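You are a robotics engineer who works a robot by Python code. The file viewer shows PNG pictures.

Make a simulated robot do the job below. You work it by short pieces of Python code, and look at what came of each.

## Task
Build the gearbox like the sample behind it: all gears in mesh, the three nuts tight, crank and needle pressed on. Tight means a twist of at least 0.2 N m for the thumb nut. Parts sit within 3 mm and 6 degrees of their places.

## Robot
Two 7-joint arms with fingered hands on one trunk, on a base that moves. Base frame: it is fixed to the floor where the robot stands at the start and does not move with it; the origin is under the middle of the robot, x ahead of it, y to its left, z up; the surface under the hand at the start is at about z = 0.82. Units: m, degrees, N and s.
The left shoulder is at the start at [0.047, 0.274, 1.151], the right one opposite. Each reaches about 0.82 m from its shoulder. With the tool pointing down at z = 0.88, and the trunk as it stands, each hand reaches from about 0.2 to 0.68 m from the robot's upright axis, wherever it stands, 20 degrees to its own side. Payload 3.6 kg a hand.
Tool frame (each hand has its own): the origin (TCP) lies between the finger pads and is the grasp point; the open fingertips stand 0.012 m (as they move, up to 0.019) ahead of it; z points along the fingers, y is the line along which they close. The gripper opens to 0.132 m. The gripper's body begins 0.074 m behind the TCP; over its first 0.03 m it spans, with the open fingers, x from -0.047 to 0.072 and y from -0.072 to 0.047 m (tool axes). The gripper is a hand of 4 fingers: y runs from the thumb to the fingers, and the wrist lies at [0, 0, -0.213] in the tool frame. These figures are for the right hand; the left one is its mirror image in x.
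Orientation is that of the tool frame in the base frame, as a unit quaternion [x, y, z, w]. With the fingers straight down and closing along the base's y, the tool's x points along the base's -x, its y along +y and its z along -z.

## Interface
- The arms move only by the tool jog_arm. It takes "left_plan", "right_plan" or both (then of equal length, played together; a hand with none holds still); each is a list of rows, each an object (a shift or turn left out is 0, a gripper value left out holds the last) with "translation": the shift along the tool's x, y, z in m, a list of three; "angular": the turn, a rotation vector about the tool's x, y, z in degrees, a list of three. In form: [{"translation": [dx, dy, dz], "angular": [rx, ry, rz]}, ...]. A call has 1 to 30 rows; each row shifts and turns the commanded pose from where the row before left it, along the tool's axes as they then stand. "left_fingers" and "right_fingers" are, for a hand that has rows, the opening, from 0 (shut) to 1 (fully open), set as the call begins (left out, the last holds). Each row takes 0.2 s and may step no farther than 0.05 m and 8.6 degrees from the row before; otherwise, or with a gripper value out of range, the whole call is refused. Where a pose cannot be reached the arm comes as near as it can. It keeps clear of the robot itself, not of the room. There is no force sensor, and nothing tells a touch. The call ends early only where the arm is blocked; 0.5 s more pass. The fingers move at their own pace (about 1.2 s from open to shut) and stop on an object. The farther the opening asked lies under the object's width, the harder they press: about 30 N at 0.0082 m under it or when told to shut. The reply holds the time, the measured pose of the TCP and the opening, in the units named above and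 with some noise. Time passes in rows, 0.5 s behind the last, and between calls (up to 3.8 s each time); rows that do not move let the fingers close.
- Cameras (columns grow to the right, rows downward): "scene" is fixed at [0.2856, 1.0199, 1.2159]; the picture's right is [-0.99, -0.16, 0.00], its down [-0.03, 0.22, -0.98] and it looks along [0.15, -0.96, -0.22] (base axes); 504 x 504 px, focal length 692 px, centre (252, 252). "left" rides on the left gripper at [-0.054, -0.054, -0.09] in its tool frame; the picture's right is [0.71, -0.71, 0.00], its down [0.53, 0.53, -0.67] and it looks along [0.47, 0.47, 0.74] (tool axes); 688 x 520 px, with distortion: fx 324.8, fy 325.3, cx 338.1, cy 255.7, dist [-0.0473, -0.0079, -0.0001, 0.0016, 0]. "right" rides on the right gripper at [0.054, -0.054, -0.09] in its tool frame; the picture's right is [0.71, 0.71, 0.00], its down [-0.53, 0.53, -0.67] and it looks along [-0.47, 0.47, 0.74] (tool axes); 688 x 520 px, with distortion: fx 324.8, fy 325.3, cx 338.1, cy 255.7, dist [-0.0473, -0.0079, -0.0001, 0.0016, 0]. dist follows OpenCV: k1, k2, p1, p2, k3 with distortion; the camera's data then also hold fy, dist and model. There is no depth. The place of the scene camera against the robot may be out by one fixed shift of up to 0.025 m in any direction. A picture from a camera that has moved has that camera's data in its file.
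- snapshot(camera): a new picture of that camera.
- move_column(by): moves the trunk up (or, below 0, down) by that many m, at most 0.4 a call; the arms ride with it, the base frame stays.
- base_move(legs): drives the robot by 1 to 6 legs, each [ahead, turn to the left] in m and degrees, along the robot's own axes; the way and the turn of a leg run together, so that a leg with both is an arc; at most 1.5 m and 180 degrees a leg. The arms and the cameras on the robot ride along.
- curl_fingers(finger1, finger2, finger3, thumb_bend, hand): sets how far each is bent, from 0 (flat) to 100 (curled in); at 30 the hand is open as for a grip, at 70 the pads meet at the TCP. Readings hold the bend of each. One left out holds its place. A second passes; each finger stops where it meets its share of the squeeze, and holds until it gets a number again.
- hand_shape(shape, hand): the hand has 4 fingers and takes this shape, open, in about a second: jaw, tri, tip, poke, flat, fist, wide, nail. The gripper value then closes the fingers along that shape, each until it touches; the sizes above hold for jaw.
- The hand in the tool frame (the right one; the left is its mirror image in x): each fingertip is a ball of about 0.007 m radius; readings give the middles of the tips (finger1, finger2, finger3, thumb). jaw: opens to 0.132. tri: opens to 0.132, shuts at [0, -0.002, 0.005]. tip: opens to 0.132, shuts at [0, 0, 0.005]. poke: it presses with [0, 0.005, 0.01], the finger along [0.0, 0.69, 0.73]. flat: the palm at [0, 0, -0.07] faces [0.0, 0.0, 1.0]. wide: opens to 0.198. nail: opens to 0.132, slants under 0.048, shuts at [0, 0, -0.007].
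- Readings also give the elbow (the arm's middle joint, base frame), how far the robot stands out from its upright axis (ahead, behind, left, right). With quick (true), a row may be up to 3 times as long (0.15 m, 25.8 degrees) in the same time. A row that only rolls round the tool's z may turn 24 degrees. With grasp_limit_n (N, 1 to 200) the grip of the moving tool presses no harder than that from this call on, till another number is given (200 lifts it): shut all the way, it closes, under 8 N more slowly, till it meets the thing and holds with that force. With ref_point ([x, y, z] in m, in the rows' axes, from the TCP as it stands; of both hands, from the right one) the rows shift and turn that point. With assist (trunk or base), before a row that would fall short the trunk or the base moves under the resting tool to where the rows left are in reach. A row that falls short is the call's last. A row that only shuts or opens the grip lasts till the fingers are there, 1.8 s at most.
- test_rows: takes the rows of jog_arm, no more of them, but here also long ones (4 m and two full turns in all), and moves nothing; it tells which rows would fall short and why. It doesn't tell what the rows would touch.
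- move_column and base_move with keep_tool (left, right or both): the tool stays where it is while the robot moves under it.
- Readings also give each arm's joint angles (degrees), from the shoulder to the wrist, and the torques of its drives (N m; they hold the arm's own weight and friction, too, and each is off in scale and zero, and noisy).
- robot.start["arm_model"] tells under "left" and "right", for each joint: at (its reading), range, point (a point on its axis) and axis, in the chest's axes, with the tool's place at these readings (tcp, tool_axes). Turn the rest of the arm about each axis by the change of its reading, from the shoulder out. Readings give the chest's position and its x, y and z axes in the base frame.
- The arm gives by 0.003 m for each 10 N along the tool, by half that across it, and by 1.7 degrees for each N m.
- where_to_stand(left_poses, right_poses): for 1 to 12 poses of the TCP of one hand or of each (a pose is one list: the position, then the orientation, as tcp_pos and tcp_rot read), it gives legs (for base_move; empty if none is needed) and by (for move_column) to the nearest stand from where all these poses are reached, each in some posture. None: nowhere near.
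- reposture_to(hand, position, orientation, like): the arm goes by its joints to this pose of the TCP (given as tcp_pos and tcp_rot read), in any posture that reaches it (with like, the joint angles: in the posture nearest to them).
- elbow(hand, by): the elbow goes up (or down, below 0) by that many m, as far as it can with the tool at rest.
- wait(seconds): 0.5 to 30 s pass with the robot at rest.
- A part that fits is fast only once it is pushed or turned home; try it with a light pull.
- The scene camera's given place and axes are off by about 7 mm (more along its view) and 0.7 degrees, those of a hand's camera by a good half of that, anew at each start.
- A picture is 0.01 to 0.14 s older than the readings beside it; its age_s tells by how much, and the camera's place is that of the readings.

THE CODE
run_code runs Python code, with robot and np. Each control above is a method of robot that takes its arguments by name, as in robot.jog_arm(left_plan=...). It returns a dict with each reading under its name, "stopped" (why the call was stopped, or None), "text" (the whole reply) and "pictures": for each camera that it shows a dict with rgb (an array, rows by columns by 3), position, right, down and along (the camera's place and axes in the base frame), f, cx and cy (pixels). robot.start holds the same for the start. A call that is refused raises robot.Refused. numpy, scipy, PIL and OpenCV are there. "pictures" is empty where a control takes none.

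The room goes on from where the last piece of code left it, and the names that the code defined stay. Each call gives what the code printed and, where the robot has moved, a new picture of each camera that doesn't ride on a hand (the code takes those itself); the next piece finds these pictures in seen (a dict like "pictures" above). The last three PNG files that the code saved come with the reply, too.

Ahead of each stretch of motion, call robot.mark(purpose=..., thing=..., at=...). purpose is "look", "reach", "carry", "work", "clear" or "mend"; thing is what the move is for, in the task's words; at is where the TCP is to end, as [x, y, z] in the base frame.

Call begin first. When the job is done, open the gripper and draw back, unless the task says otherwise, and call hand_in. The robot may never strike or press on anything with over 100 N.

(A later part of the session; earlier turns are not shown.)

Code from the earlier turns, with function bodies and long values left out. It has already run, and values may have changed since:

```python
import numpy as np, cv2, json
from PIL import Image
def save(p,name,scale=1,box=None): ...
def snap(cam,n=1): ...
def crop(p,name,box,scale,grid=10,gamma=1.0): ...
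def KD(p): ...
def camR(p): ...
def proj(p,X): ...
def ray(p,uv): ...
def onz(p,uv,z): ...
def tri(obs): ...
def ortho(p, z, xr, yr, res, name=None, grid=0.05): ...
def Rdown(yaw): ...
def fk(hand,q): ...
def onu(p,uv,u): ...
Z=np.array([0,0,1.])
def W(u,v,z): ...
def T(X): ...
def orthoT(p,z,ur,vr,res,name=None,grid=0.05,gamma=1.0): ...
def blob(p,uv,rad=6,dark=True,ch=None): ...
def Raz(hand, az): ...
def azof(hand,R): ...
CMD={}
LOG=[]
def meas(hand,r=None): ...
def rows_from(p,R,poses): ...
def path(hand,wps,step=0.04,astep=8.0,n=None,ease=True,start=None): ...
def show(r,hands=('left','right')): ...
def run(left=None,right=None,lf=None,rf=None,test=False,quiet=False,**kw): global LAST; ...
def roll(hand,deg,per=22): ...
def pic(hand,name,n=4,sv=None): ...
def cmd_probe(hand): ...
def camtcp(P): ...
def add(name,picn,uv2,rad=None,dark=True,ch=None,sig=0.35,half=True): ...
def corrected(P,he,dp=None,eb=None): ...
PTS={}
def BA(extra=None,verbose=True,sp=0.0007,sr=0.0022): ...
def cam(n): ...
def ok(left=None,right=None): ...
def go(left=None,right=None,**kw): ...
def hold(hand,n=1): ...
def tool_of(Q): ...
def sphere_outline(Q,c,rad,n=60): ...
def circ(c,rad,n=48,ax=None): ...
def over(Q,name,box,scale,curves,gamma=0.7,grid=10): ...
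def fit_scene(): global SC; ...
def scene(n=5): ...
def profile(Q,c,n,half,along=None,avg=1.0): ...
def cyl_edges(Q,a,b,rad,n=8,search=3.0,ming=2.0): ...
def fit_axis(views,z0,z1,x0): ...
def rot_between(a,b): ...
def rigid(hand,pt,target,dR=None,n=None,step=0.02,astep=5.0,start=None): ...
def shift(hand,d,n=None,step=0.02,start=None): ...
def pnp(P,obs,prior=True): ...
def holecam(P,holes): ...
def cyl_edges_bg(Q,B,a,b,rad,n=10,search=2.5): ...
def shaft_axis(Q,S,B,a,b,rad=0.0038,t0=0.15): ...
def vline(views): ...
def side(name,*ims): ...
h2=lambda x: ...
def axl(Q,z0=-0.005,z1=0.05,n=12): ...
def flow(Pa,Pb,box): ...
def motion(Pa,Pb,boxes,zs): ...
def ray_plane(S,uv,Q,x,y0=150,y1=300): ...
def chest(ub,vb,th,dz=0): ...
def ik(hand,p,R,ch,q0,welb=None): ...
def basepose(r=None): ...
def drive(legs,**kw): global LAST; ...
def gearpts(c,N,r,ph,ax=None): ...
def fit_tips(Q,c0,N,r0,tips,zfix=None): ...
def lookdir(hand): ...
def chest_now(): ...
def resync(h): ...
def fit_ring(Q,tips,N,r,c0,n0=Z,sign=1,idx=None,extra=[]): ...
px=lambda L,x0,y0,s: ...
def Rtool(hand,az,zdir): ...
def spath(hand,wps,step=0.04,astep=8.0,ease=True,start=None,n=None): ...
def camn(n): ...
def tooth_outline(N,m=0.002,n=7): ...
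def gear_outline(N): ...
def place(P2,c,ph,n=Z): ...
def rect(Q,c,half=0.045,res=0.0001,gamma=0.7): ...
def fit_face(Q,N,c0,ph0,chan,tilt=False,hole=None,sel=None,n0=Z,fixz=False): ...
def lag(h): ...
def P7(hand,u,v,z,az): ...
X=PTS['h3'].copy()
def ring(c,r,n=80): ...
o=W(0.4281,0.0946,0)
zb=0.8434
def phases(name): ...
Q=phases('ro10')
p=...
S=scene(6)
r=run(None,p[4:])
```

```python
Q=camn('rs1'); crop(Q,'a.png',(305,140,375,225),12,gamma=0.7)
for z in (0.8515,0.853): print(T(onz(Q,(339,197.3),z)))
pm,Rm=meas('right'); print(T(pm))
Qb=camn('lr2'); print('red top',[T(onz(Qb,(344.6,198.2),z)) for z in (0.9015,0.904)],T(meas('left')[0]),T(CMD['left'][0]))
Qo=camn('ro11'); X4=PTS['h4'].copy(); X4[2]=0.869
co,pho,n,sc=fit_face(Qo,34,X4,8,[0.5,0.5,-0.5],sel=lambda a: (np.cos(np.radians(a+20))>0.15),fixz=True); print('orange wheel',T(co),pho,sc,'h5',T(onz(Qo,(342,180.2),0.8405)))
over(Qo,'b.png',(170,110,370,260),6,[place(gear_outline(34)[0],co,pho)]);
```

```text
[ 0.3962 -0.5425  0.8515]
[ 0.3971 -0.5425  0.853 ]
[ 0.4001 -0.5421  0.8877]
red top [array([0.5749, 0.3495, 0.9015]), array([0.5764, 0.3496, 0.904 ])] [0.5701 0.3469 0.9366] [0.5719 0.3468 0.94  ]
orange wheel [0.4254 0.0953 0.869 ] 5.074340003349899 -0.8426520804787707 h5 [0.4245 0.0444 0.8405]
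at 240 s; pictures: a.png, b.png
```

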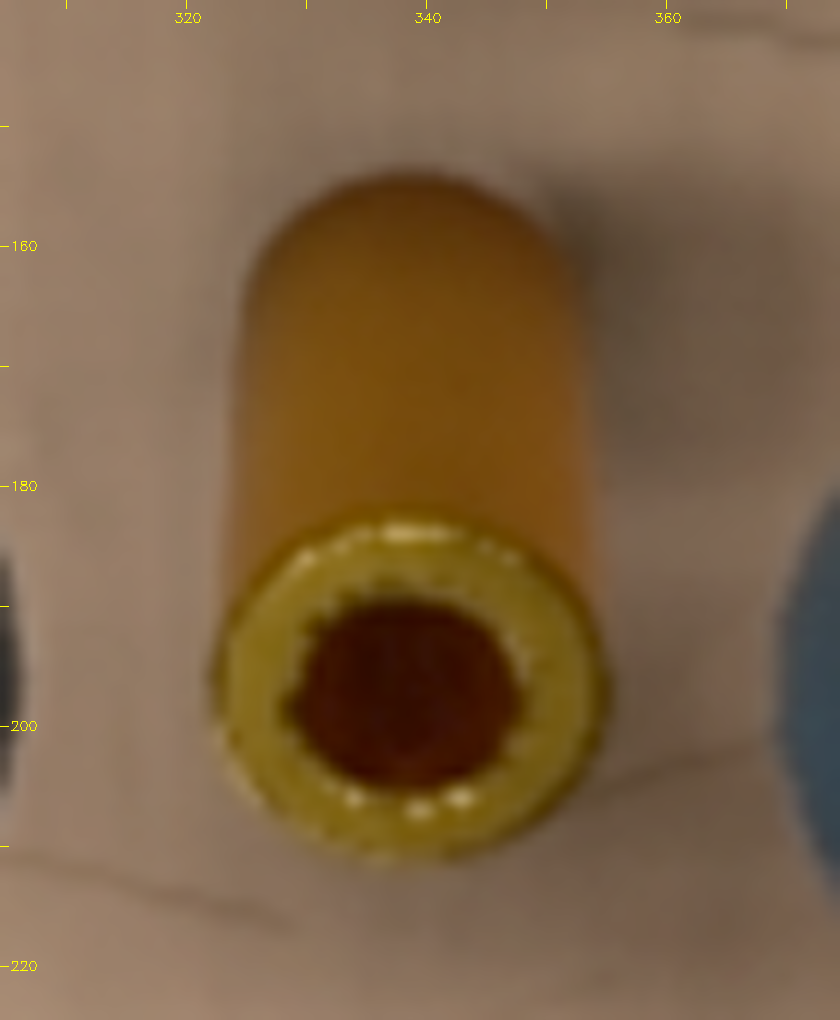

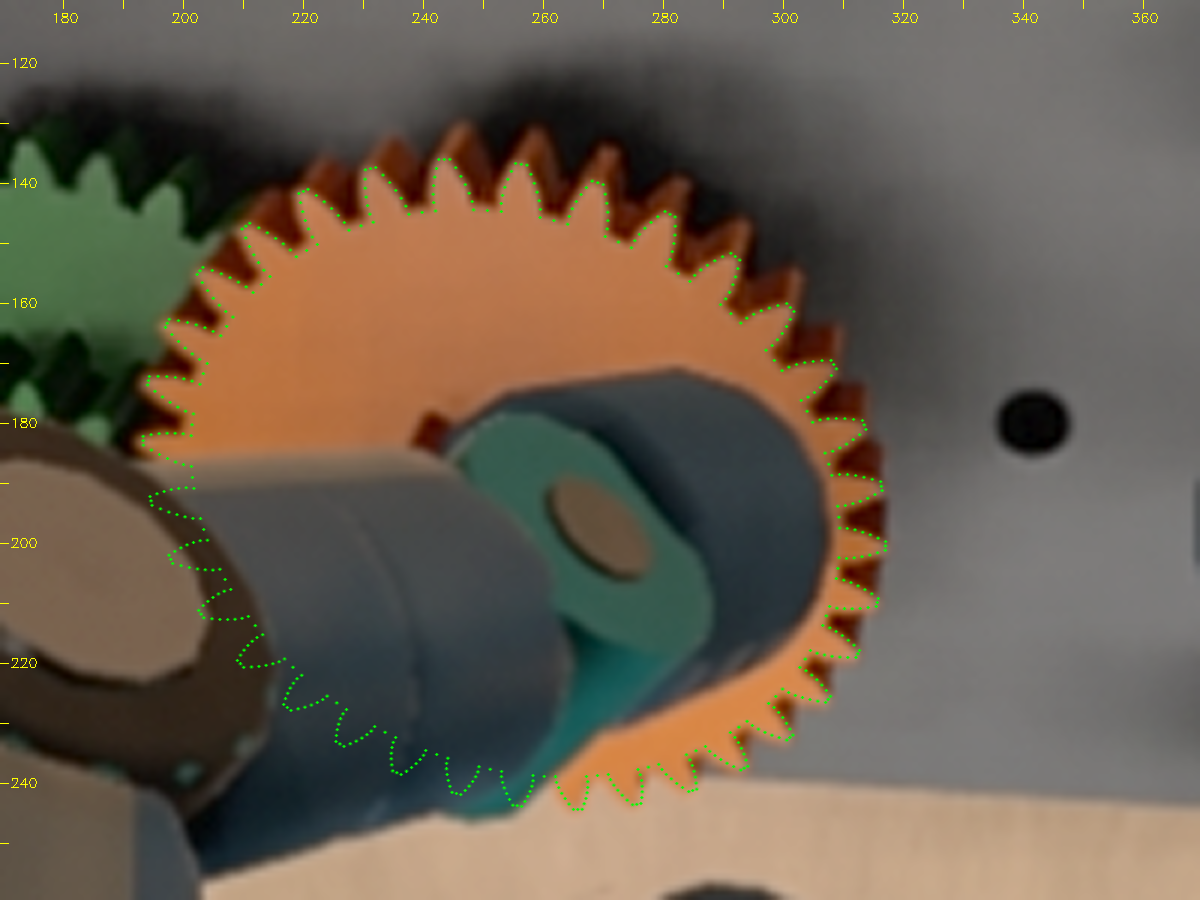

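```python
for i,(a,r) in enumerate(LOG[:33]):
    for h in ('left','right'):
        if h+'_plan' in a:
            ft=np.array(r[h+'_fingertips'])
            print(i,h[0],'n',len(a[h+'_plan']),'ask',None if h+'_fingers' not in a else round(a[h+'_fingers']*0.132,4),'w',r[h+'_grip_width'],T(np.array(r[h+'_tcp_pos'])).round(4),'tipz',(ft[:,2]*1e3).round(1),'r',(np.hypot(ft[:,0],ft[:,1])*1e3).round(1))
pic('left','lr3'); Qb=camn('lr3'); pm,Rm=meas('left')
cR,phR,n,sc=fit_face(Qb,38,W(0.5735,0.3487,0.8765),0,[1,-1,0],sel=lambda a: abs(np.cos(np.radians(a)))>0.3); print('red',T(cR),phR,sc,T(pm),T(Qb['position']))
S=scene(6); crop(S,'b.png',(65,300,145,385),12,gamma=0.7); print(proj(S,[W(0.5735,0.3487,0.904),W(0.5735,0.3487,0.8388)]))
```

```text
0 l n 9 ask None w 0.1318 [0.4982 0.0376 1.1219] tipz [5.5 5.6 4.5 4.6] r [73.6 73.6 72.9 72.7]
0 r n 9 ask None w 0.1321 [ 0.4113 -0.3563  1.0492] tipz [5.  4.8 5.1 4.7] r [72.9 72.4 72.1 72.2]
1 l n 13 ask None w 0.1318 [0.5587 0.1293 1.0499] tipz [5.5 5.6 4.5 4.6] r [73.6 73.6 72.9 72.7]
1 r n 13 ask None w 0.1321 [ 0.411  -0.3557  1.0489] tipz [5.  4.8 5.1 4.7] r [72.9 72.4 72.1 72.2]
2 l n 8 ask 0.0594 w 0.0576 [0.5528 0.1626 0.9935] tipz [5.1 5.  4.9 5.8] r [35.  34.9 34.5 35.9]
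2 r n 8 ask None w 0.1321 [ 0.4619 -0.531   1.0603] tipz [5.  4.8 5.1 4.7] r [72.9 72.4 72.1 72.2]
3 l n 5 ask 0.029 w 0.0293 [0.5717 0.1588 0.9132] tipz [5.  5.2 5.2 4.7] r [20.2 19.7 19.8 19.8]
4 l n 3 ask None w 0.0294 [0.5719 0.1586 0.8897] tipz [4.5 4.8 5.5 5.1] r [21.  21.3 20.5 21.2]
5 l n 1 ask 0.0 w 0.003 [0.5718 0.1588 0.89  ] tipz [4.6 5.6 5.5 5.1] r [8.  8.5 7.8 6.7]
6 l n 8 ask None w 0.0028 [0.4256 0.096  0.9176] tipz [2.8 6.9 3.8 2.8] r [ 3.7 12.2  7.6  2.8]
7 l n 3 ask None w 0.0028 [0.4309 0.0914 0.908 ] tipz [2.8 6.9 3.8 2.8] r [ 3.7 12.2  7.6  2.8]
8 l n 1 ask None w 0.0031 [0.4341 0.0905 0.9053] tipz [2.8 6.9 3.8 2.8] r [ 3.7 12.2  7.6  2.8]
9 l n 3 ask None w 0.0031 [0.4337 0.0917 0.8997] tipz [2.8 6.9 3.8 2.8] r [ 3.7 12.2  7.6  2.8]
10 l n 3 ask None w 0.0031 [0.432  0.0922 0.893 ] tipz [2.2 5.7 3.8 2.8] r [ 4.3 13.1  7.6  2.8]
11 l n 1 ask None w 0.0034 [0.4316 0.0923 0.8925] tipz [2.2 5.7 3.5 2.8] r [ 4.3 13.1  8.5  2.8]
12 l n 4 ask 0.029 w 0.0292 [0.4326 0.0939 0.9183] tipz [4.6 4.9 5.5 5.1] r [20.8 21.8 22.3 20.9]
13 l n 8 ask None w 0.0294 [0.5728 0.1953 0.8893] tipz [4.7 4.9 5.5 5.1] r [21.1 21.8 22.3 20.9]
14 l n 1 ask None w 0.0294 [0.5711 0.1931 0.8895] tipz [4.7 4.9 5.5 5.1] r [21.1 21.8 22.3 20.9]
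15 l n 1 ask 0.003 w 0.007 [0.5711 0.1932 0.8895] tipz [4.1 4.5 4.7 4.2] r [9.4 7.8 7.7 7.8]
16 l n 2 ask None w 0.0071 [0.571  0.193  0.9132] tipz [3.9 4.5 4.7 4.6] r [8.4 7.8 7.7 6.9]
17 l n 6 ask None w 0.0066 [0.4281 0.1388 0.9078] tipz [3.9 4.5 4.7 4.6] r [8.4 7.8 7.7 6.9]
18 l n 4 ask None w 0.0066 [0.4266 0.1401 0.898 ] tipz [3.9 4.5 4.1 4.6] r [8.4 7.8 8.3 6.9]
19 l n 3 ask None w 0.0068 [0.4277 0.1415 0.89  ] tipz [3.9 4.5 4.1 4.6] r [8.4 7.8 8.3 6.9]
20 l n 4 ask 0.029 w 0.0278 [0.4274 0.1414 0.9165] tipz [5.  4.7 5.3 6.2] r [19.1 20.  19.4 20.5]
21 l n 7 ask None w 0.0282 [0.5728 0.2278 0.8899] tipz [4.8 5.4 5.3 6. ] r [21.4 21.7 21.6 20.3]
22 l n 1 ask 0.003 w 0.0042 [0.5726 0.2278 0.8899] tipz [6.  6.3 5.8 5.2] r [10.  10.6  9.8  8.7]
23 l n 8 ask None w 0.0045 [0.4277 0.1836 0.9054] tipz [5.3 5.  5.3 4.3] r [6.9 9.7 8.3 7.2]
24 l n 3 ask None w 0.0045 [0.4261 0.1822 0.8981] tipz [5.2 5.  5.3 4.3] r [7.7 9.7 8.3 7.2]
25 l n 3 ask None w 0.0055 [0.4262 0.1819 0.8901] tipz [4.2 5.  5.3 4.3] r [8.3 9.7 8.3 7.2]
26 l n 4 ask 0.029 w 0.0289 [0.4256 0.1826 0.9198] tipz [5.3 4.6 4.9 4.4] r [20.8 20.7 20.1 21.3]
27 l n 7 ask None w 0.0294 [0.5721 0.2746 0.8987] tipz [5.3 4.6 4.8 4.4] r [20.8 20.7 21.2 21.3]
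28 l n 1 ask 0.003 w 0.0066 [0.5715 0.2741 0.8985] tipz [4.  3.5 4.  3.8] r [7.6 8.2 8.  6.5]
29 l n 8 ask None w 0.0052 [0.4276 0.2193 0.9162] tipz [4.5 4.6 5.  3.8] r [8.7 9.3 8.3 6.5]
30 l n 4 ask None w 0.0053 [0.4266 0.2211 0.9045] tipz [4.5 4.6 5.2 3.8] r [8.7 9.3 8.3 6.5]
31 l n 3 ask None w 0.0052 [0.4279 0.2204 0.8986] tipz [4.5 4.2 5.2 3.8] r [8.7 8.7 7.8 6.5]
32 l n 4 ask 0.0343 w 0.0349 [0.426  0.2222 0.9295] tipz [4.3 5.1 4.8 4.4] r [23.9 22.5 22.5 22.4]
red [0.5761 0.3494 0.8776] 9.134931457420342 -0.4067623754791871 [0.5701 0.3469 0.9366] [0.6518 0.3513 1.0246]
[[102.4505 318.1486]
 [104.4226 360.5365]]
at 240 s; pictures: b.png
```

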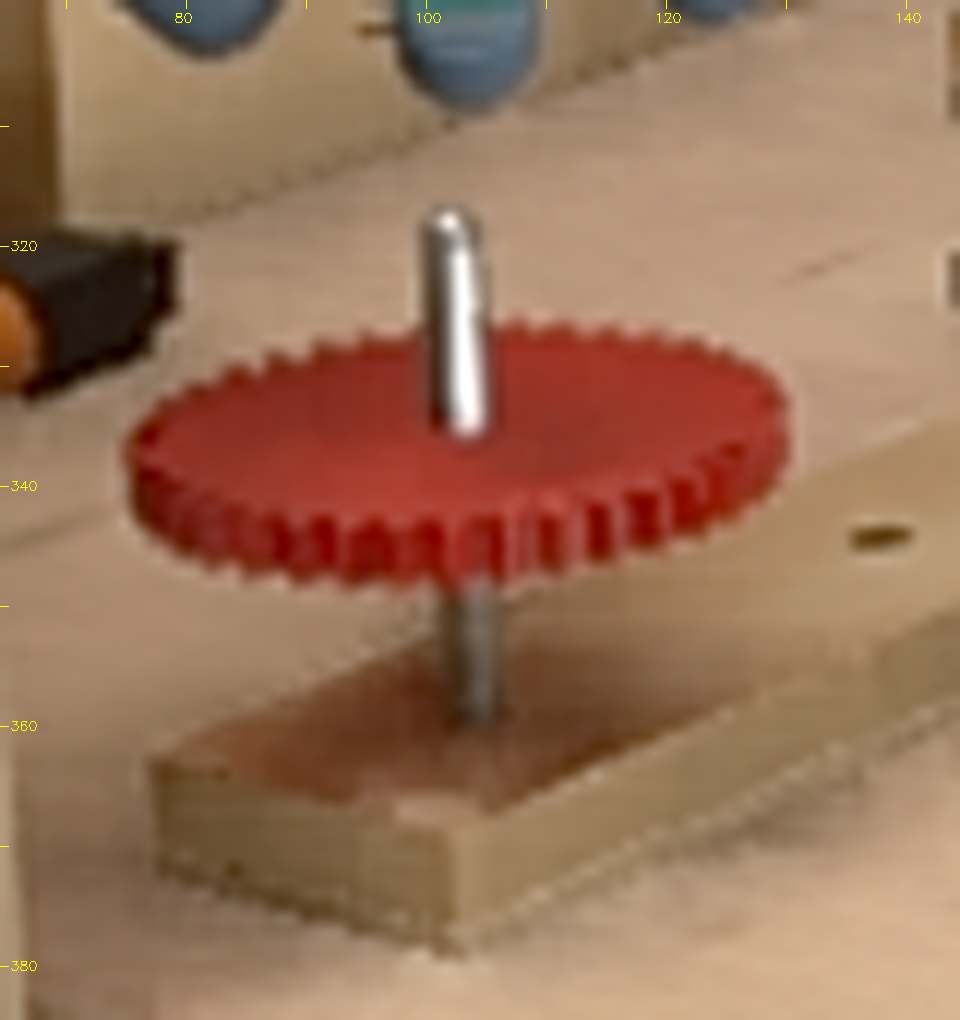

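```python
robot.mark(purpose='reach',thing='long spacer and red output shaft',at=W(0.3965,-0.5412,0.8468).tolist())
pl=path('left',[(W(0.5738,0.3485,0.915),180),(W(0.5738,0.3485,0.8948),180)],n=4)
pr=path('right',[(W(0.3938,-0.5413,0.865),180),(W(0.3938,-0.5413,0.8468),180)],n=4)
r=go(pl,pr,lf=0.030/0.132)
pic('left','lr4',n=3); pic('right','rs2',n=3)
a=crop(camn('lr4'),'a.png',(280,170,420,330),6,gamma=0.7); b=crop(camn('rs2'),'a.png',(268,160,408,320),6,gamma=0.7)
Image.fromarray(np.concatenate([a,b],1)).save('a.png')
S=scene(4); crop(S,'b.png',(60,280,150,370),11,gamma=0.7);
```

```text
left T [0.5721 0.3477 0.8916] cmd [0.5738 0.3485 0.8948] az 180.1 tilt [-0.19 -0.13] w 0.0293 q [100.5, 54.4, -113.6, 77.8, -64.0, 63.7, -26.0] elb [0.315 0.41  1.221]
right T [ 0.3933 -0.5409  0.846 ] cmd [ 0.3938 -0.5413  0.8468] az 180.1 tilt [0.16 0.2 ] w 0.036 q [47.3, 129.3, -93.3, 136.4, -93.1, 40.1, -13.5] elb [ 0.223 -0.612  1.278]
["left joints allow a turn about the tool's z of: [150.0, -210.0]", "right joints allow a turn about the tool's z of: [180.0, -160.0]"]
at 242 s; pictures: scene, a.png, b.png
```

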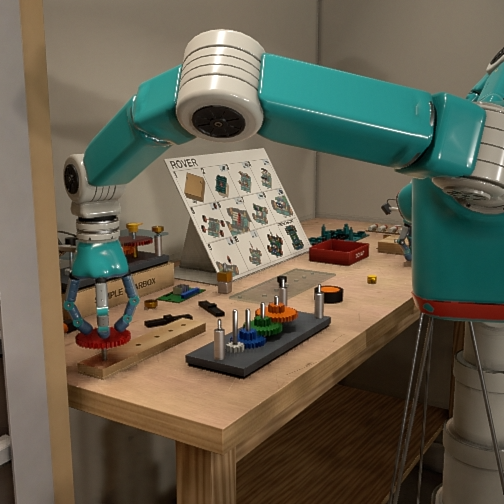

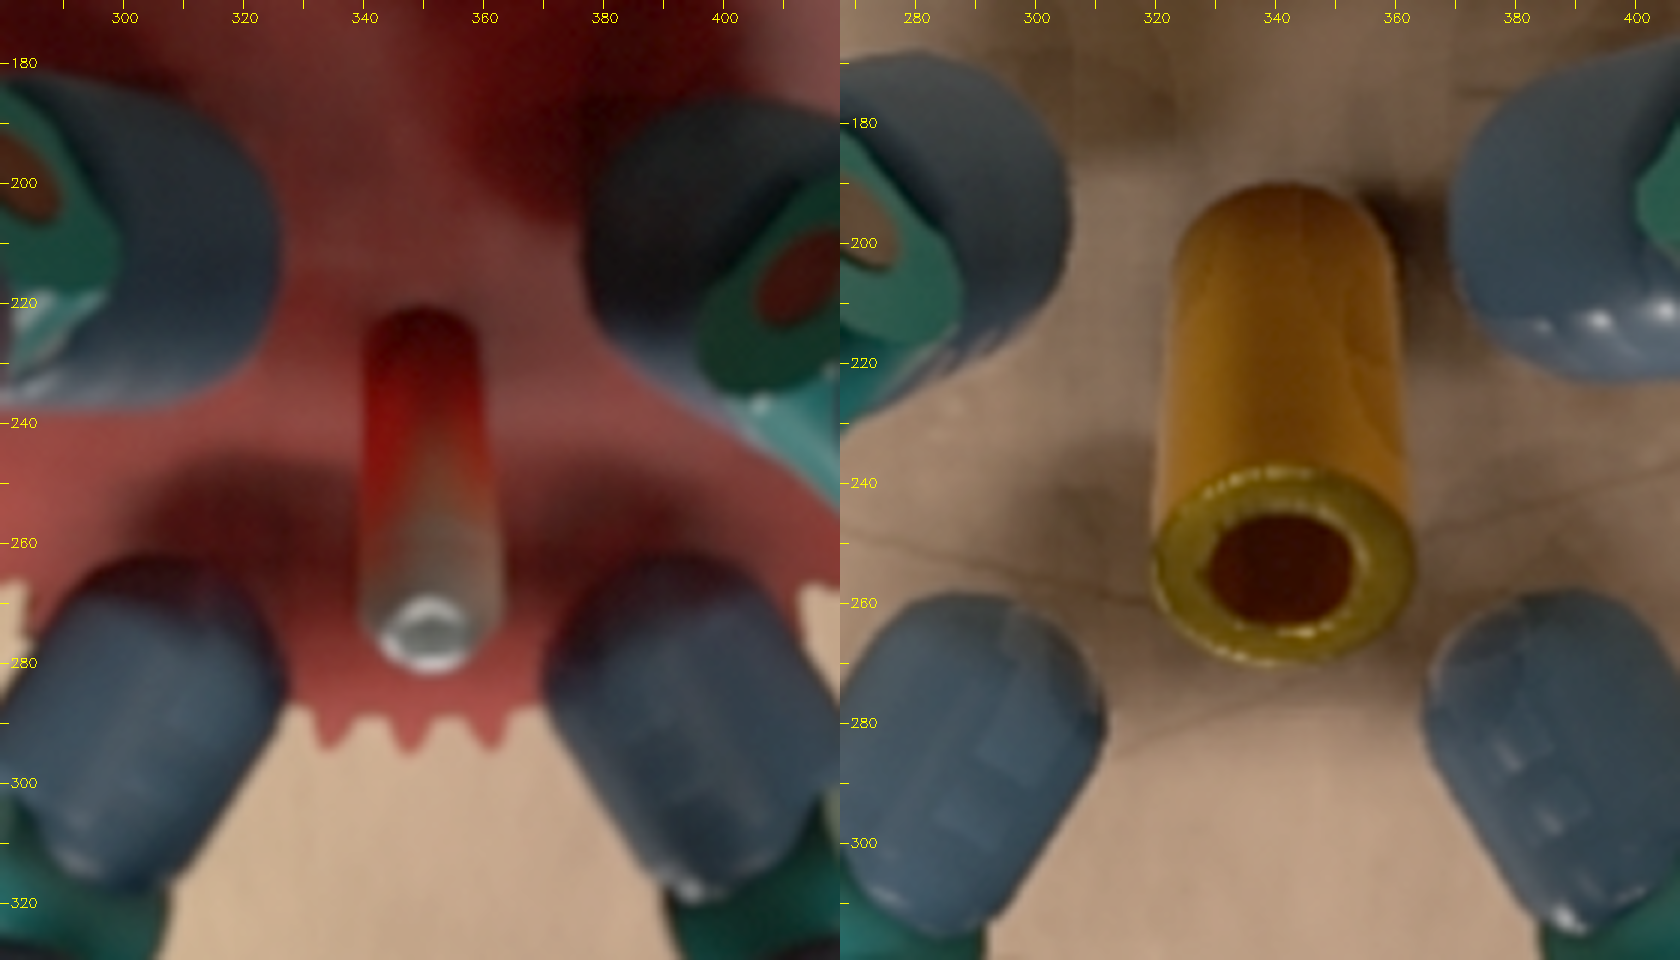

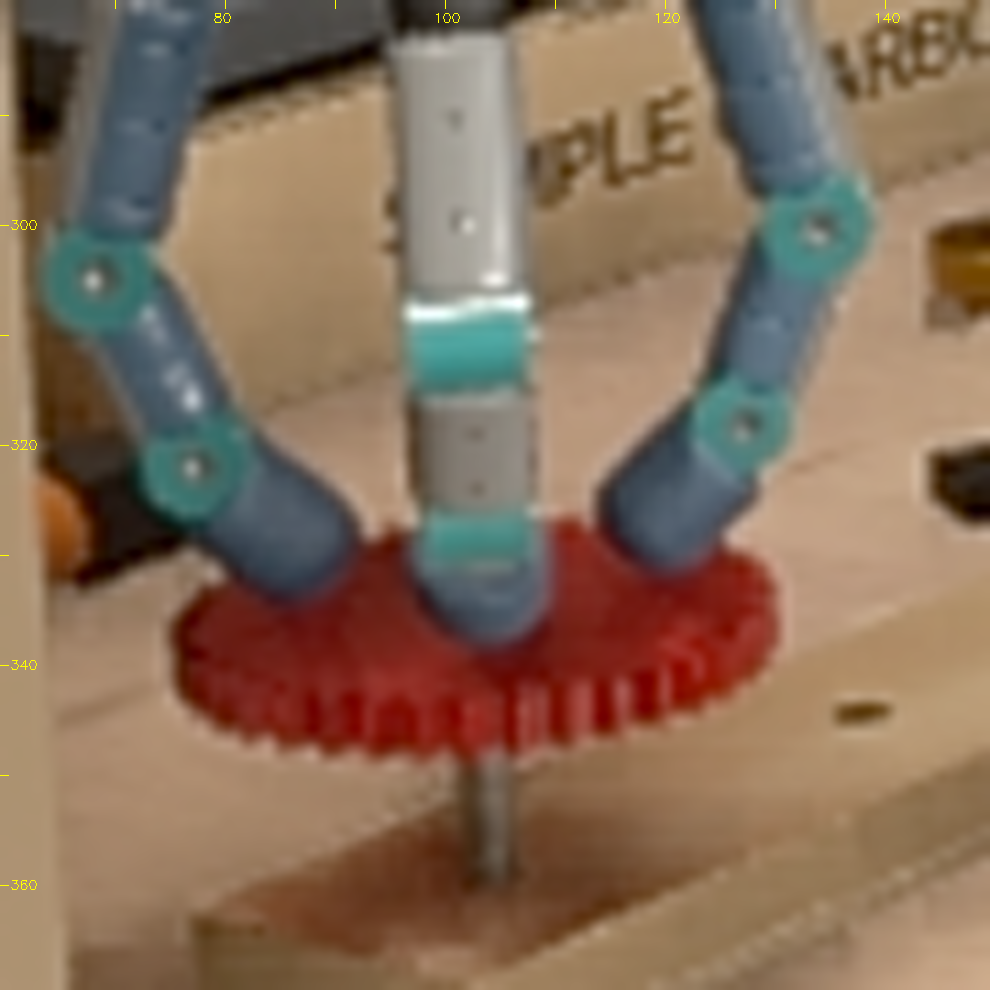

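```python
r=go(None,path('right',[(W(0.3942,-0.5419,0.8468),180)],n=2),rf=0.0115/0.132); print(r['right_fingertips'])
pic('right','rs3',n=3); crop(camn('rs3'),'a.png',(268,160,408,320),6,gamma=0.7)
robot.mark(purpose='carry',thing='long spacer',at=W(0.427,0.013,0.8658).tolist())
p=path('right',[(W(0.405,-0.53,0.875),180),(W(0.46,-0.40,0.905),180),(W(0.47,-0.2,0.925),180),(W(0.432,-0.04,0.932),180),(W(0.4275,0.010,0.922),180),(W(0.4275,0.013,0.90),180),(W(0.4275,0.013,0.874),180)],step=0.042)
print(len(p),[T(x[0]).round(3).tolist() for x in p]); print(ok(None,p))
```

```text
right T [ 0.3958 -0.5421  0.8438] cmd [ 0.3942 -0.5419  0.8468] az 180.1 tilt [0.16 0.2 ] w 0.0129 q [47.3, 129.1, -93.2, 136.2, -93.0, 40.1, -13.6] elb [ 0.221 -0.615  1.28 ]
["right joints allow a turn about the tool's z of: [180.0, -160.0]"]
[[0.0108, 0.0002, 0.0039], [-0.0001, 0.0104, 0.0043], [-0.0111, -0.0004, 0.0043], [0.0006, -0.0107, 0.0044]]
17 [[0.401, -0.535, 0.867], [0.42, -0.507, 0.886], [0.436, -0.471, 0.895], [0.451, -0.434, 0.9], [0.461, -0.395, 0.906], [0.468, -0.356, 0.911], [0.473, -0.316, 0.915], [0.475, -0.276, 0.919], [0.474, -0.236, 0.923], [0.469, -0.196, 0.925], [0.461, -0.156, 0.928], [0.45, -0.117, 0.93], [0.44, -0.078, 0.931], [0.432, -0.039, 0.932], [0.428, 0.001, 0.927], [0.428, 0.013, 0.892], [0.428, 0.013, 0.874]]
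True
at 243 s; pictures: scene, a.png
```

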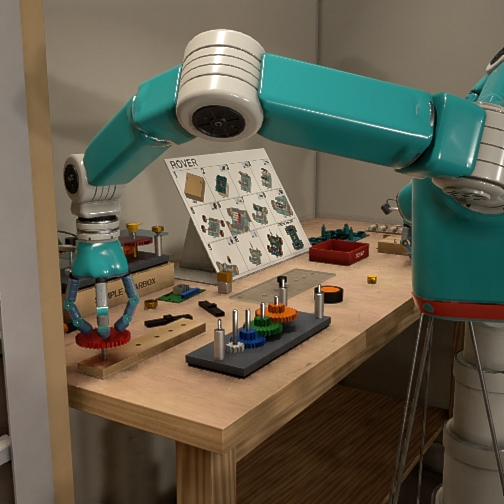

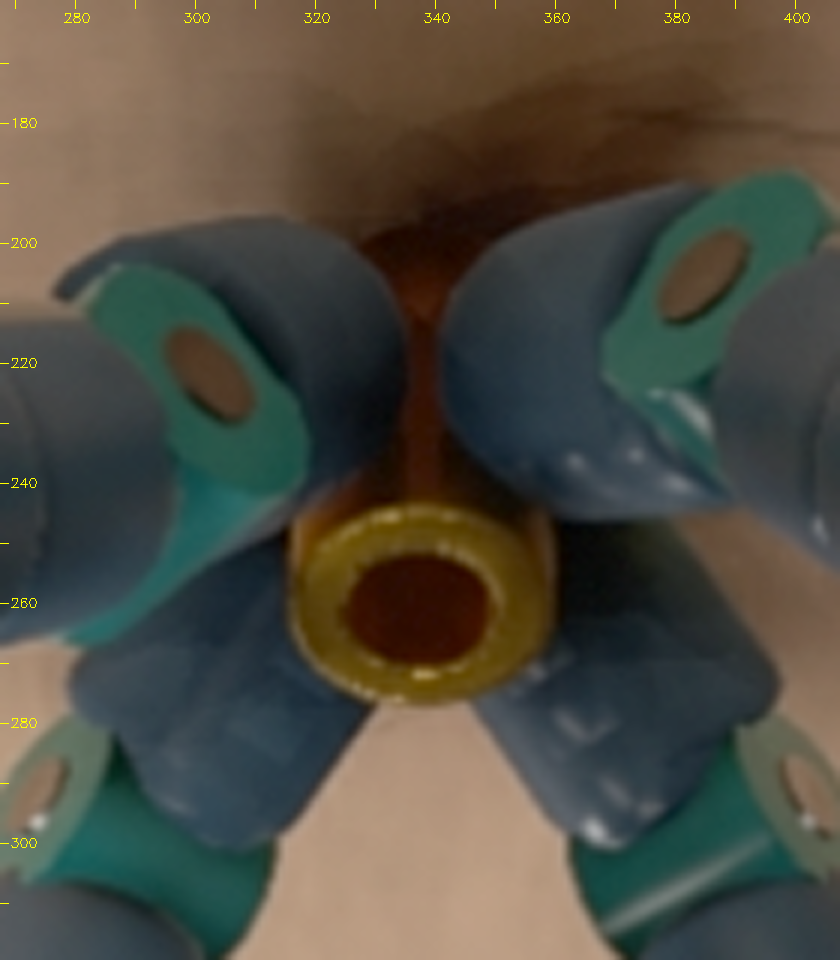

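```python
p=path('right',[(W(0.405,-0.53,0.875),180),(W(0.46,-0.40,0.905),180),(W(0.47,-0.2,0.925),180),(W(0.433,-0.04,0.932),180),(W(0.4278,0.009,0.924),180),(W(0.4278,0.0125,0.90),180),(W(0.4278,0.0125,0.872),180)],step=0.038)
r=go(None,p); print(r['right_fingertips'],r['right_joint torques'])
pic('right','rs4',n=3,sv='r.png'); S=scene(5)
X=W(0.427,0.0125,zb)
over(S,'b.png',(255,255,345,340),12,[(ring(X,0.007,16),2)]);
```

```text
right T [0.4268 0.0139 0.8712] cmd [0.4278 0.0125 0.872 ] az 180.2 tilt [0.13 0.09] w 0.0135 q [84.9, 20.7, -78.3, 106.2, -97.6, 85.9, 70.2] elb [ 0.521 -0.258  1.109]
["right joints allow a turn about the tool's z of: [100.0, -240.0]"]
[[0.0108, 0.0002, 0.0039], [-0.0001, 0.0104, 0.0043], [-0.0123, 0.0005, 0.0039], [0.0006, -0.0107, 0.0044]] [12.21, 3.01, 6.11, 1.07, 0.04, 0.02, 0.05]
at 247 s; pictures: scene, r.png, b.png
```

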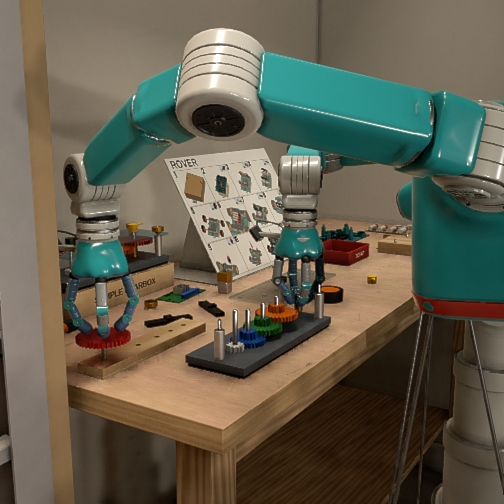

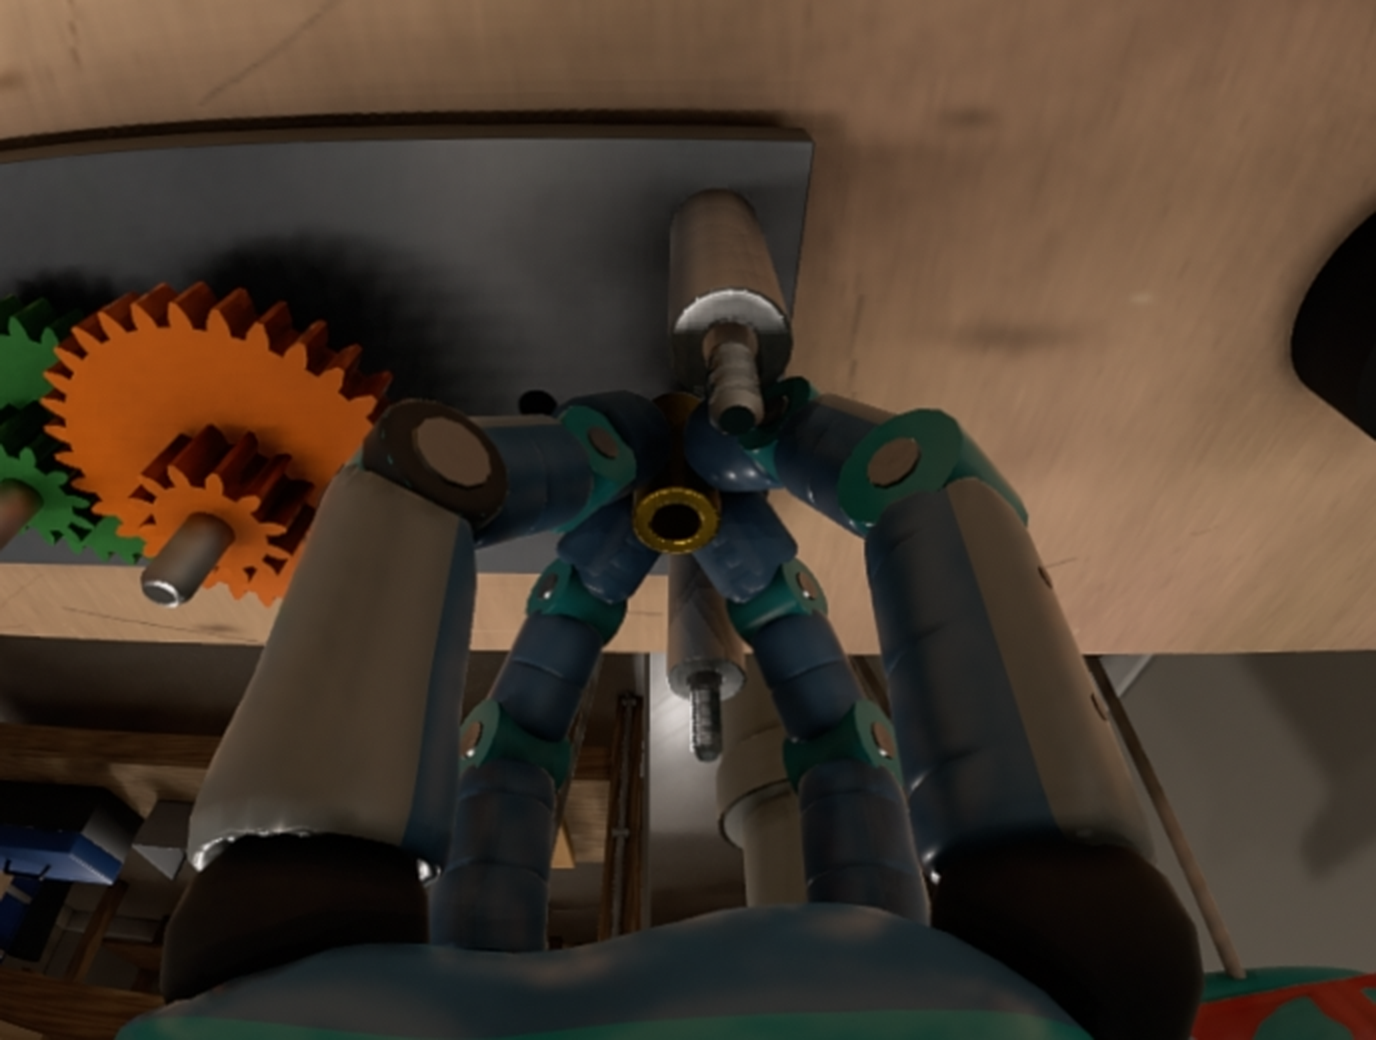

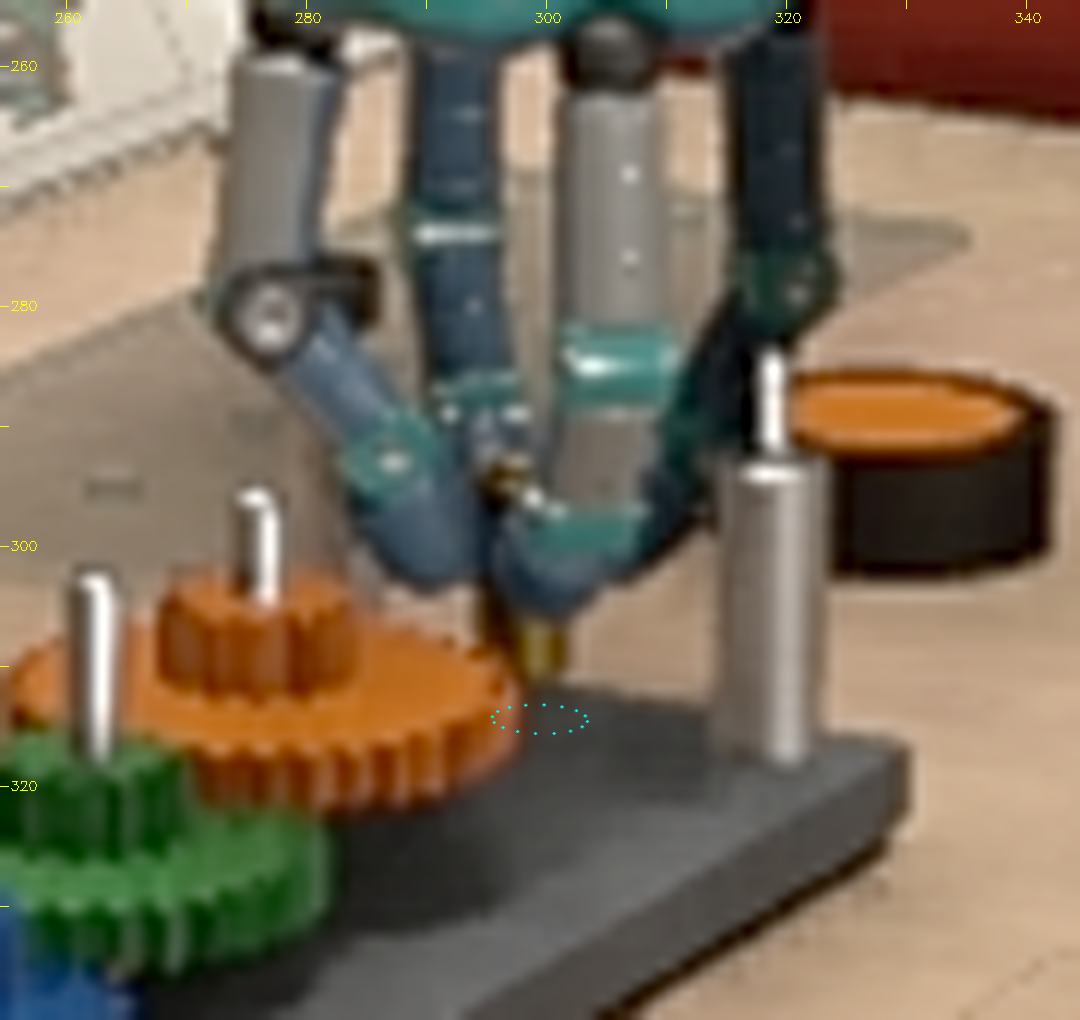

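```python
r=go(hold('left',1),path('right',[(W(0.4278,0.0125,0.8634),180)],n=3),lf=0.003/0.132); print(lag('right'),r['right_joint torques'],r['left_fingertips'])
S=scene(4); a=over(S,'b.png',(275,275,335,330),12,[(ring(X,0.007,16),2)])
pic('left','lr5',n=3); crop(camn('lr5'),'a.png',(280,170,420,330),6,gamma=0.7);
```

```text
left T [0.5724 0.3495 0.8924] cmd [0.5738 0.3485 0.8948] az 180.1 tilt [-0.19 -0.13] w 0.0055 q [100.4, 54.3, -113.6, 77.8, -64.0, 63.6, -26.0] elb [0.314 0.412 1.222]
right T [0.4286 0.015  0.8627] cmd [0.4278 0.0125 0.8634] az 180.2 tilt [0.13 0.09] w 0.014 q [84.1, 20.6, -79.0, 105.9, -98.6, 85.3, 69.9] elb [ 0.527 -0.259  1.105]
["left joints allow a turn about the tool's z of: [150.0, -210.0]", "right joints allow a turn about the tool's z of: [100.0, -240.0]"]
-0.6999999999999229 [11.9, 3.1, 5.85, 0.9, 0.06, 0.03, 0.01] [[-0.0099, -0.0001, 0.0062], [0.0003, 0.0117, 0.0047], [0.0104, 0.0005, 0.0064], [0.0002, -0.0084, 0.0048]]
at 249 s; pictures: scene, b.png, a.png
```

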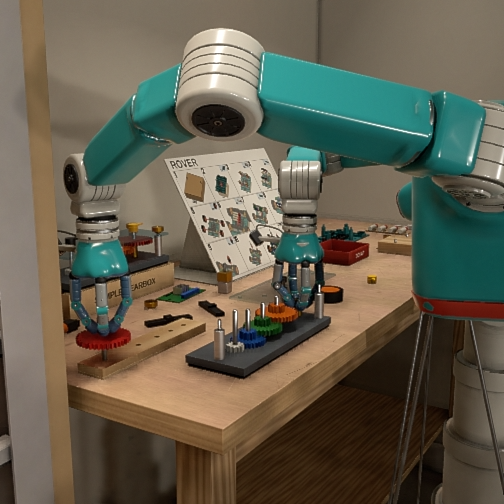

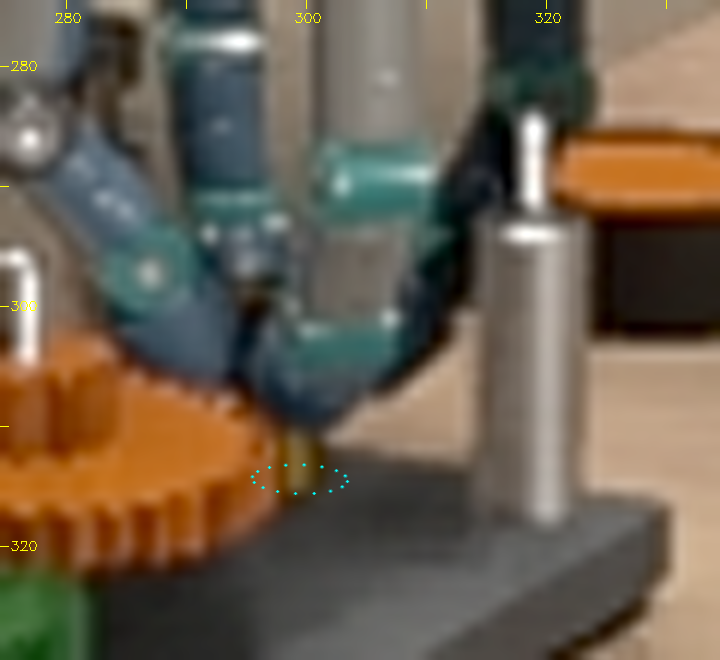

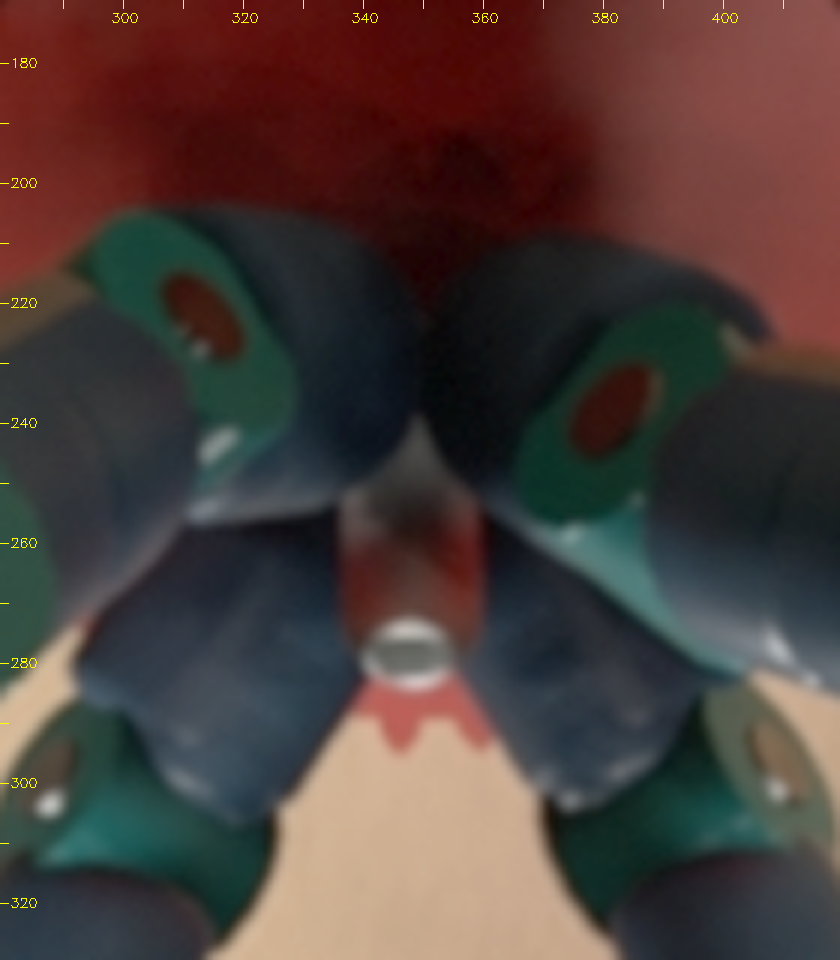

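```python
robot.mark(purpose='carry',thing='red output shaft',at=W(0.427,0.0447,0.894).tolist())
pr=hold('right',1)+path('right',[(W(0.4278,0.0125,0.90),180),(W(0.4278,0.010,0.925),180)],n=4)
pl=path('left',[(W(0.5738,0.3485,0.93),180)],n=5)
r=go(pl,pr,rf=0.032/0.132); print(r['left_fingertips'])
pic('right','rs5',n=4); pic('left','lr6',n=3); S=scene(6)
a=crop(camn('lr6'),'a.png',(260,110,440,330),5,gamma=0.7); b=crop(camn('rs5'),'a.png',(180,110,400,330),5,gamma=0.7)
Image.fromarray(np.concatenate([a,b],1)).save('a.png')
crop(S,'b.png',(60,270,150,370),11,gamma=0.7); crop(S,'c.png',(265,270,335,330),14,gamma=0.7);
```

```text
left T [0.5723 0.3497 0.9258] cmd [0.5738 0.3485 0.93  ] az 180.1 tilt [-0.19 -0.13] w 0.0079 q [103.3, 55.9, -112.4, 78.2, -63.0, 67.4, -26.3] elb [0.308 0.413 1.239]
right T [0.4279 0.0113 0.9253] cmd [0.4278 0.01   0.925 ] az 180.2 tilt [0.13 0.09] w 0.0309 q [89.5, 22.9, -73.0, 108.1, -91.2, 89.9, 70.7] elb [ 0.526 -0.262  1.142]
["left joints allow a turn about the tool's z of: [150.0, -210.0]", "right joints allow a turn about the tool's z of: [100.0, -240.0]"]
[[-0.0071, 0.0003, 0.0038], [-0.0002, 0.0097, 0.0036], [0.0081, 0.0002, 0.0034], [-0.0002, -0.0067, 0.0026]]
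at 250 s; pictures: scene, a.png, b.png, c.png
```

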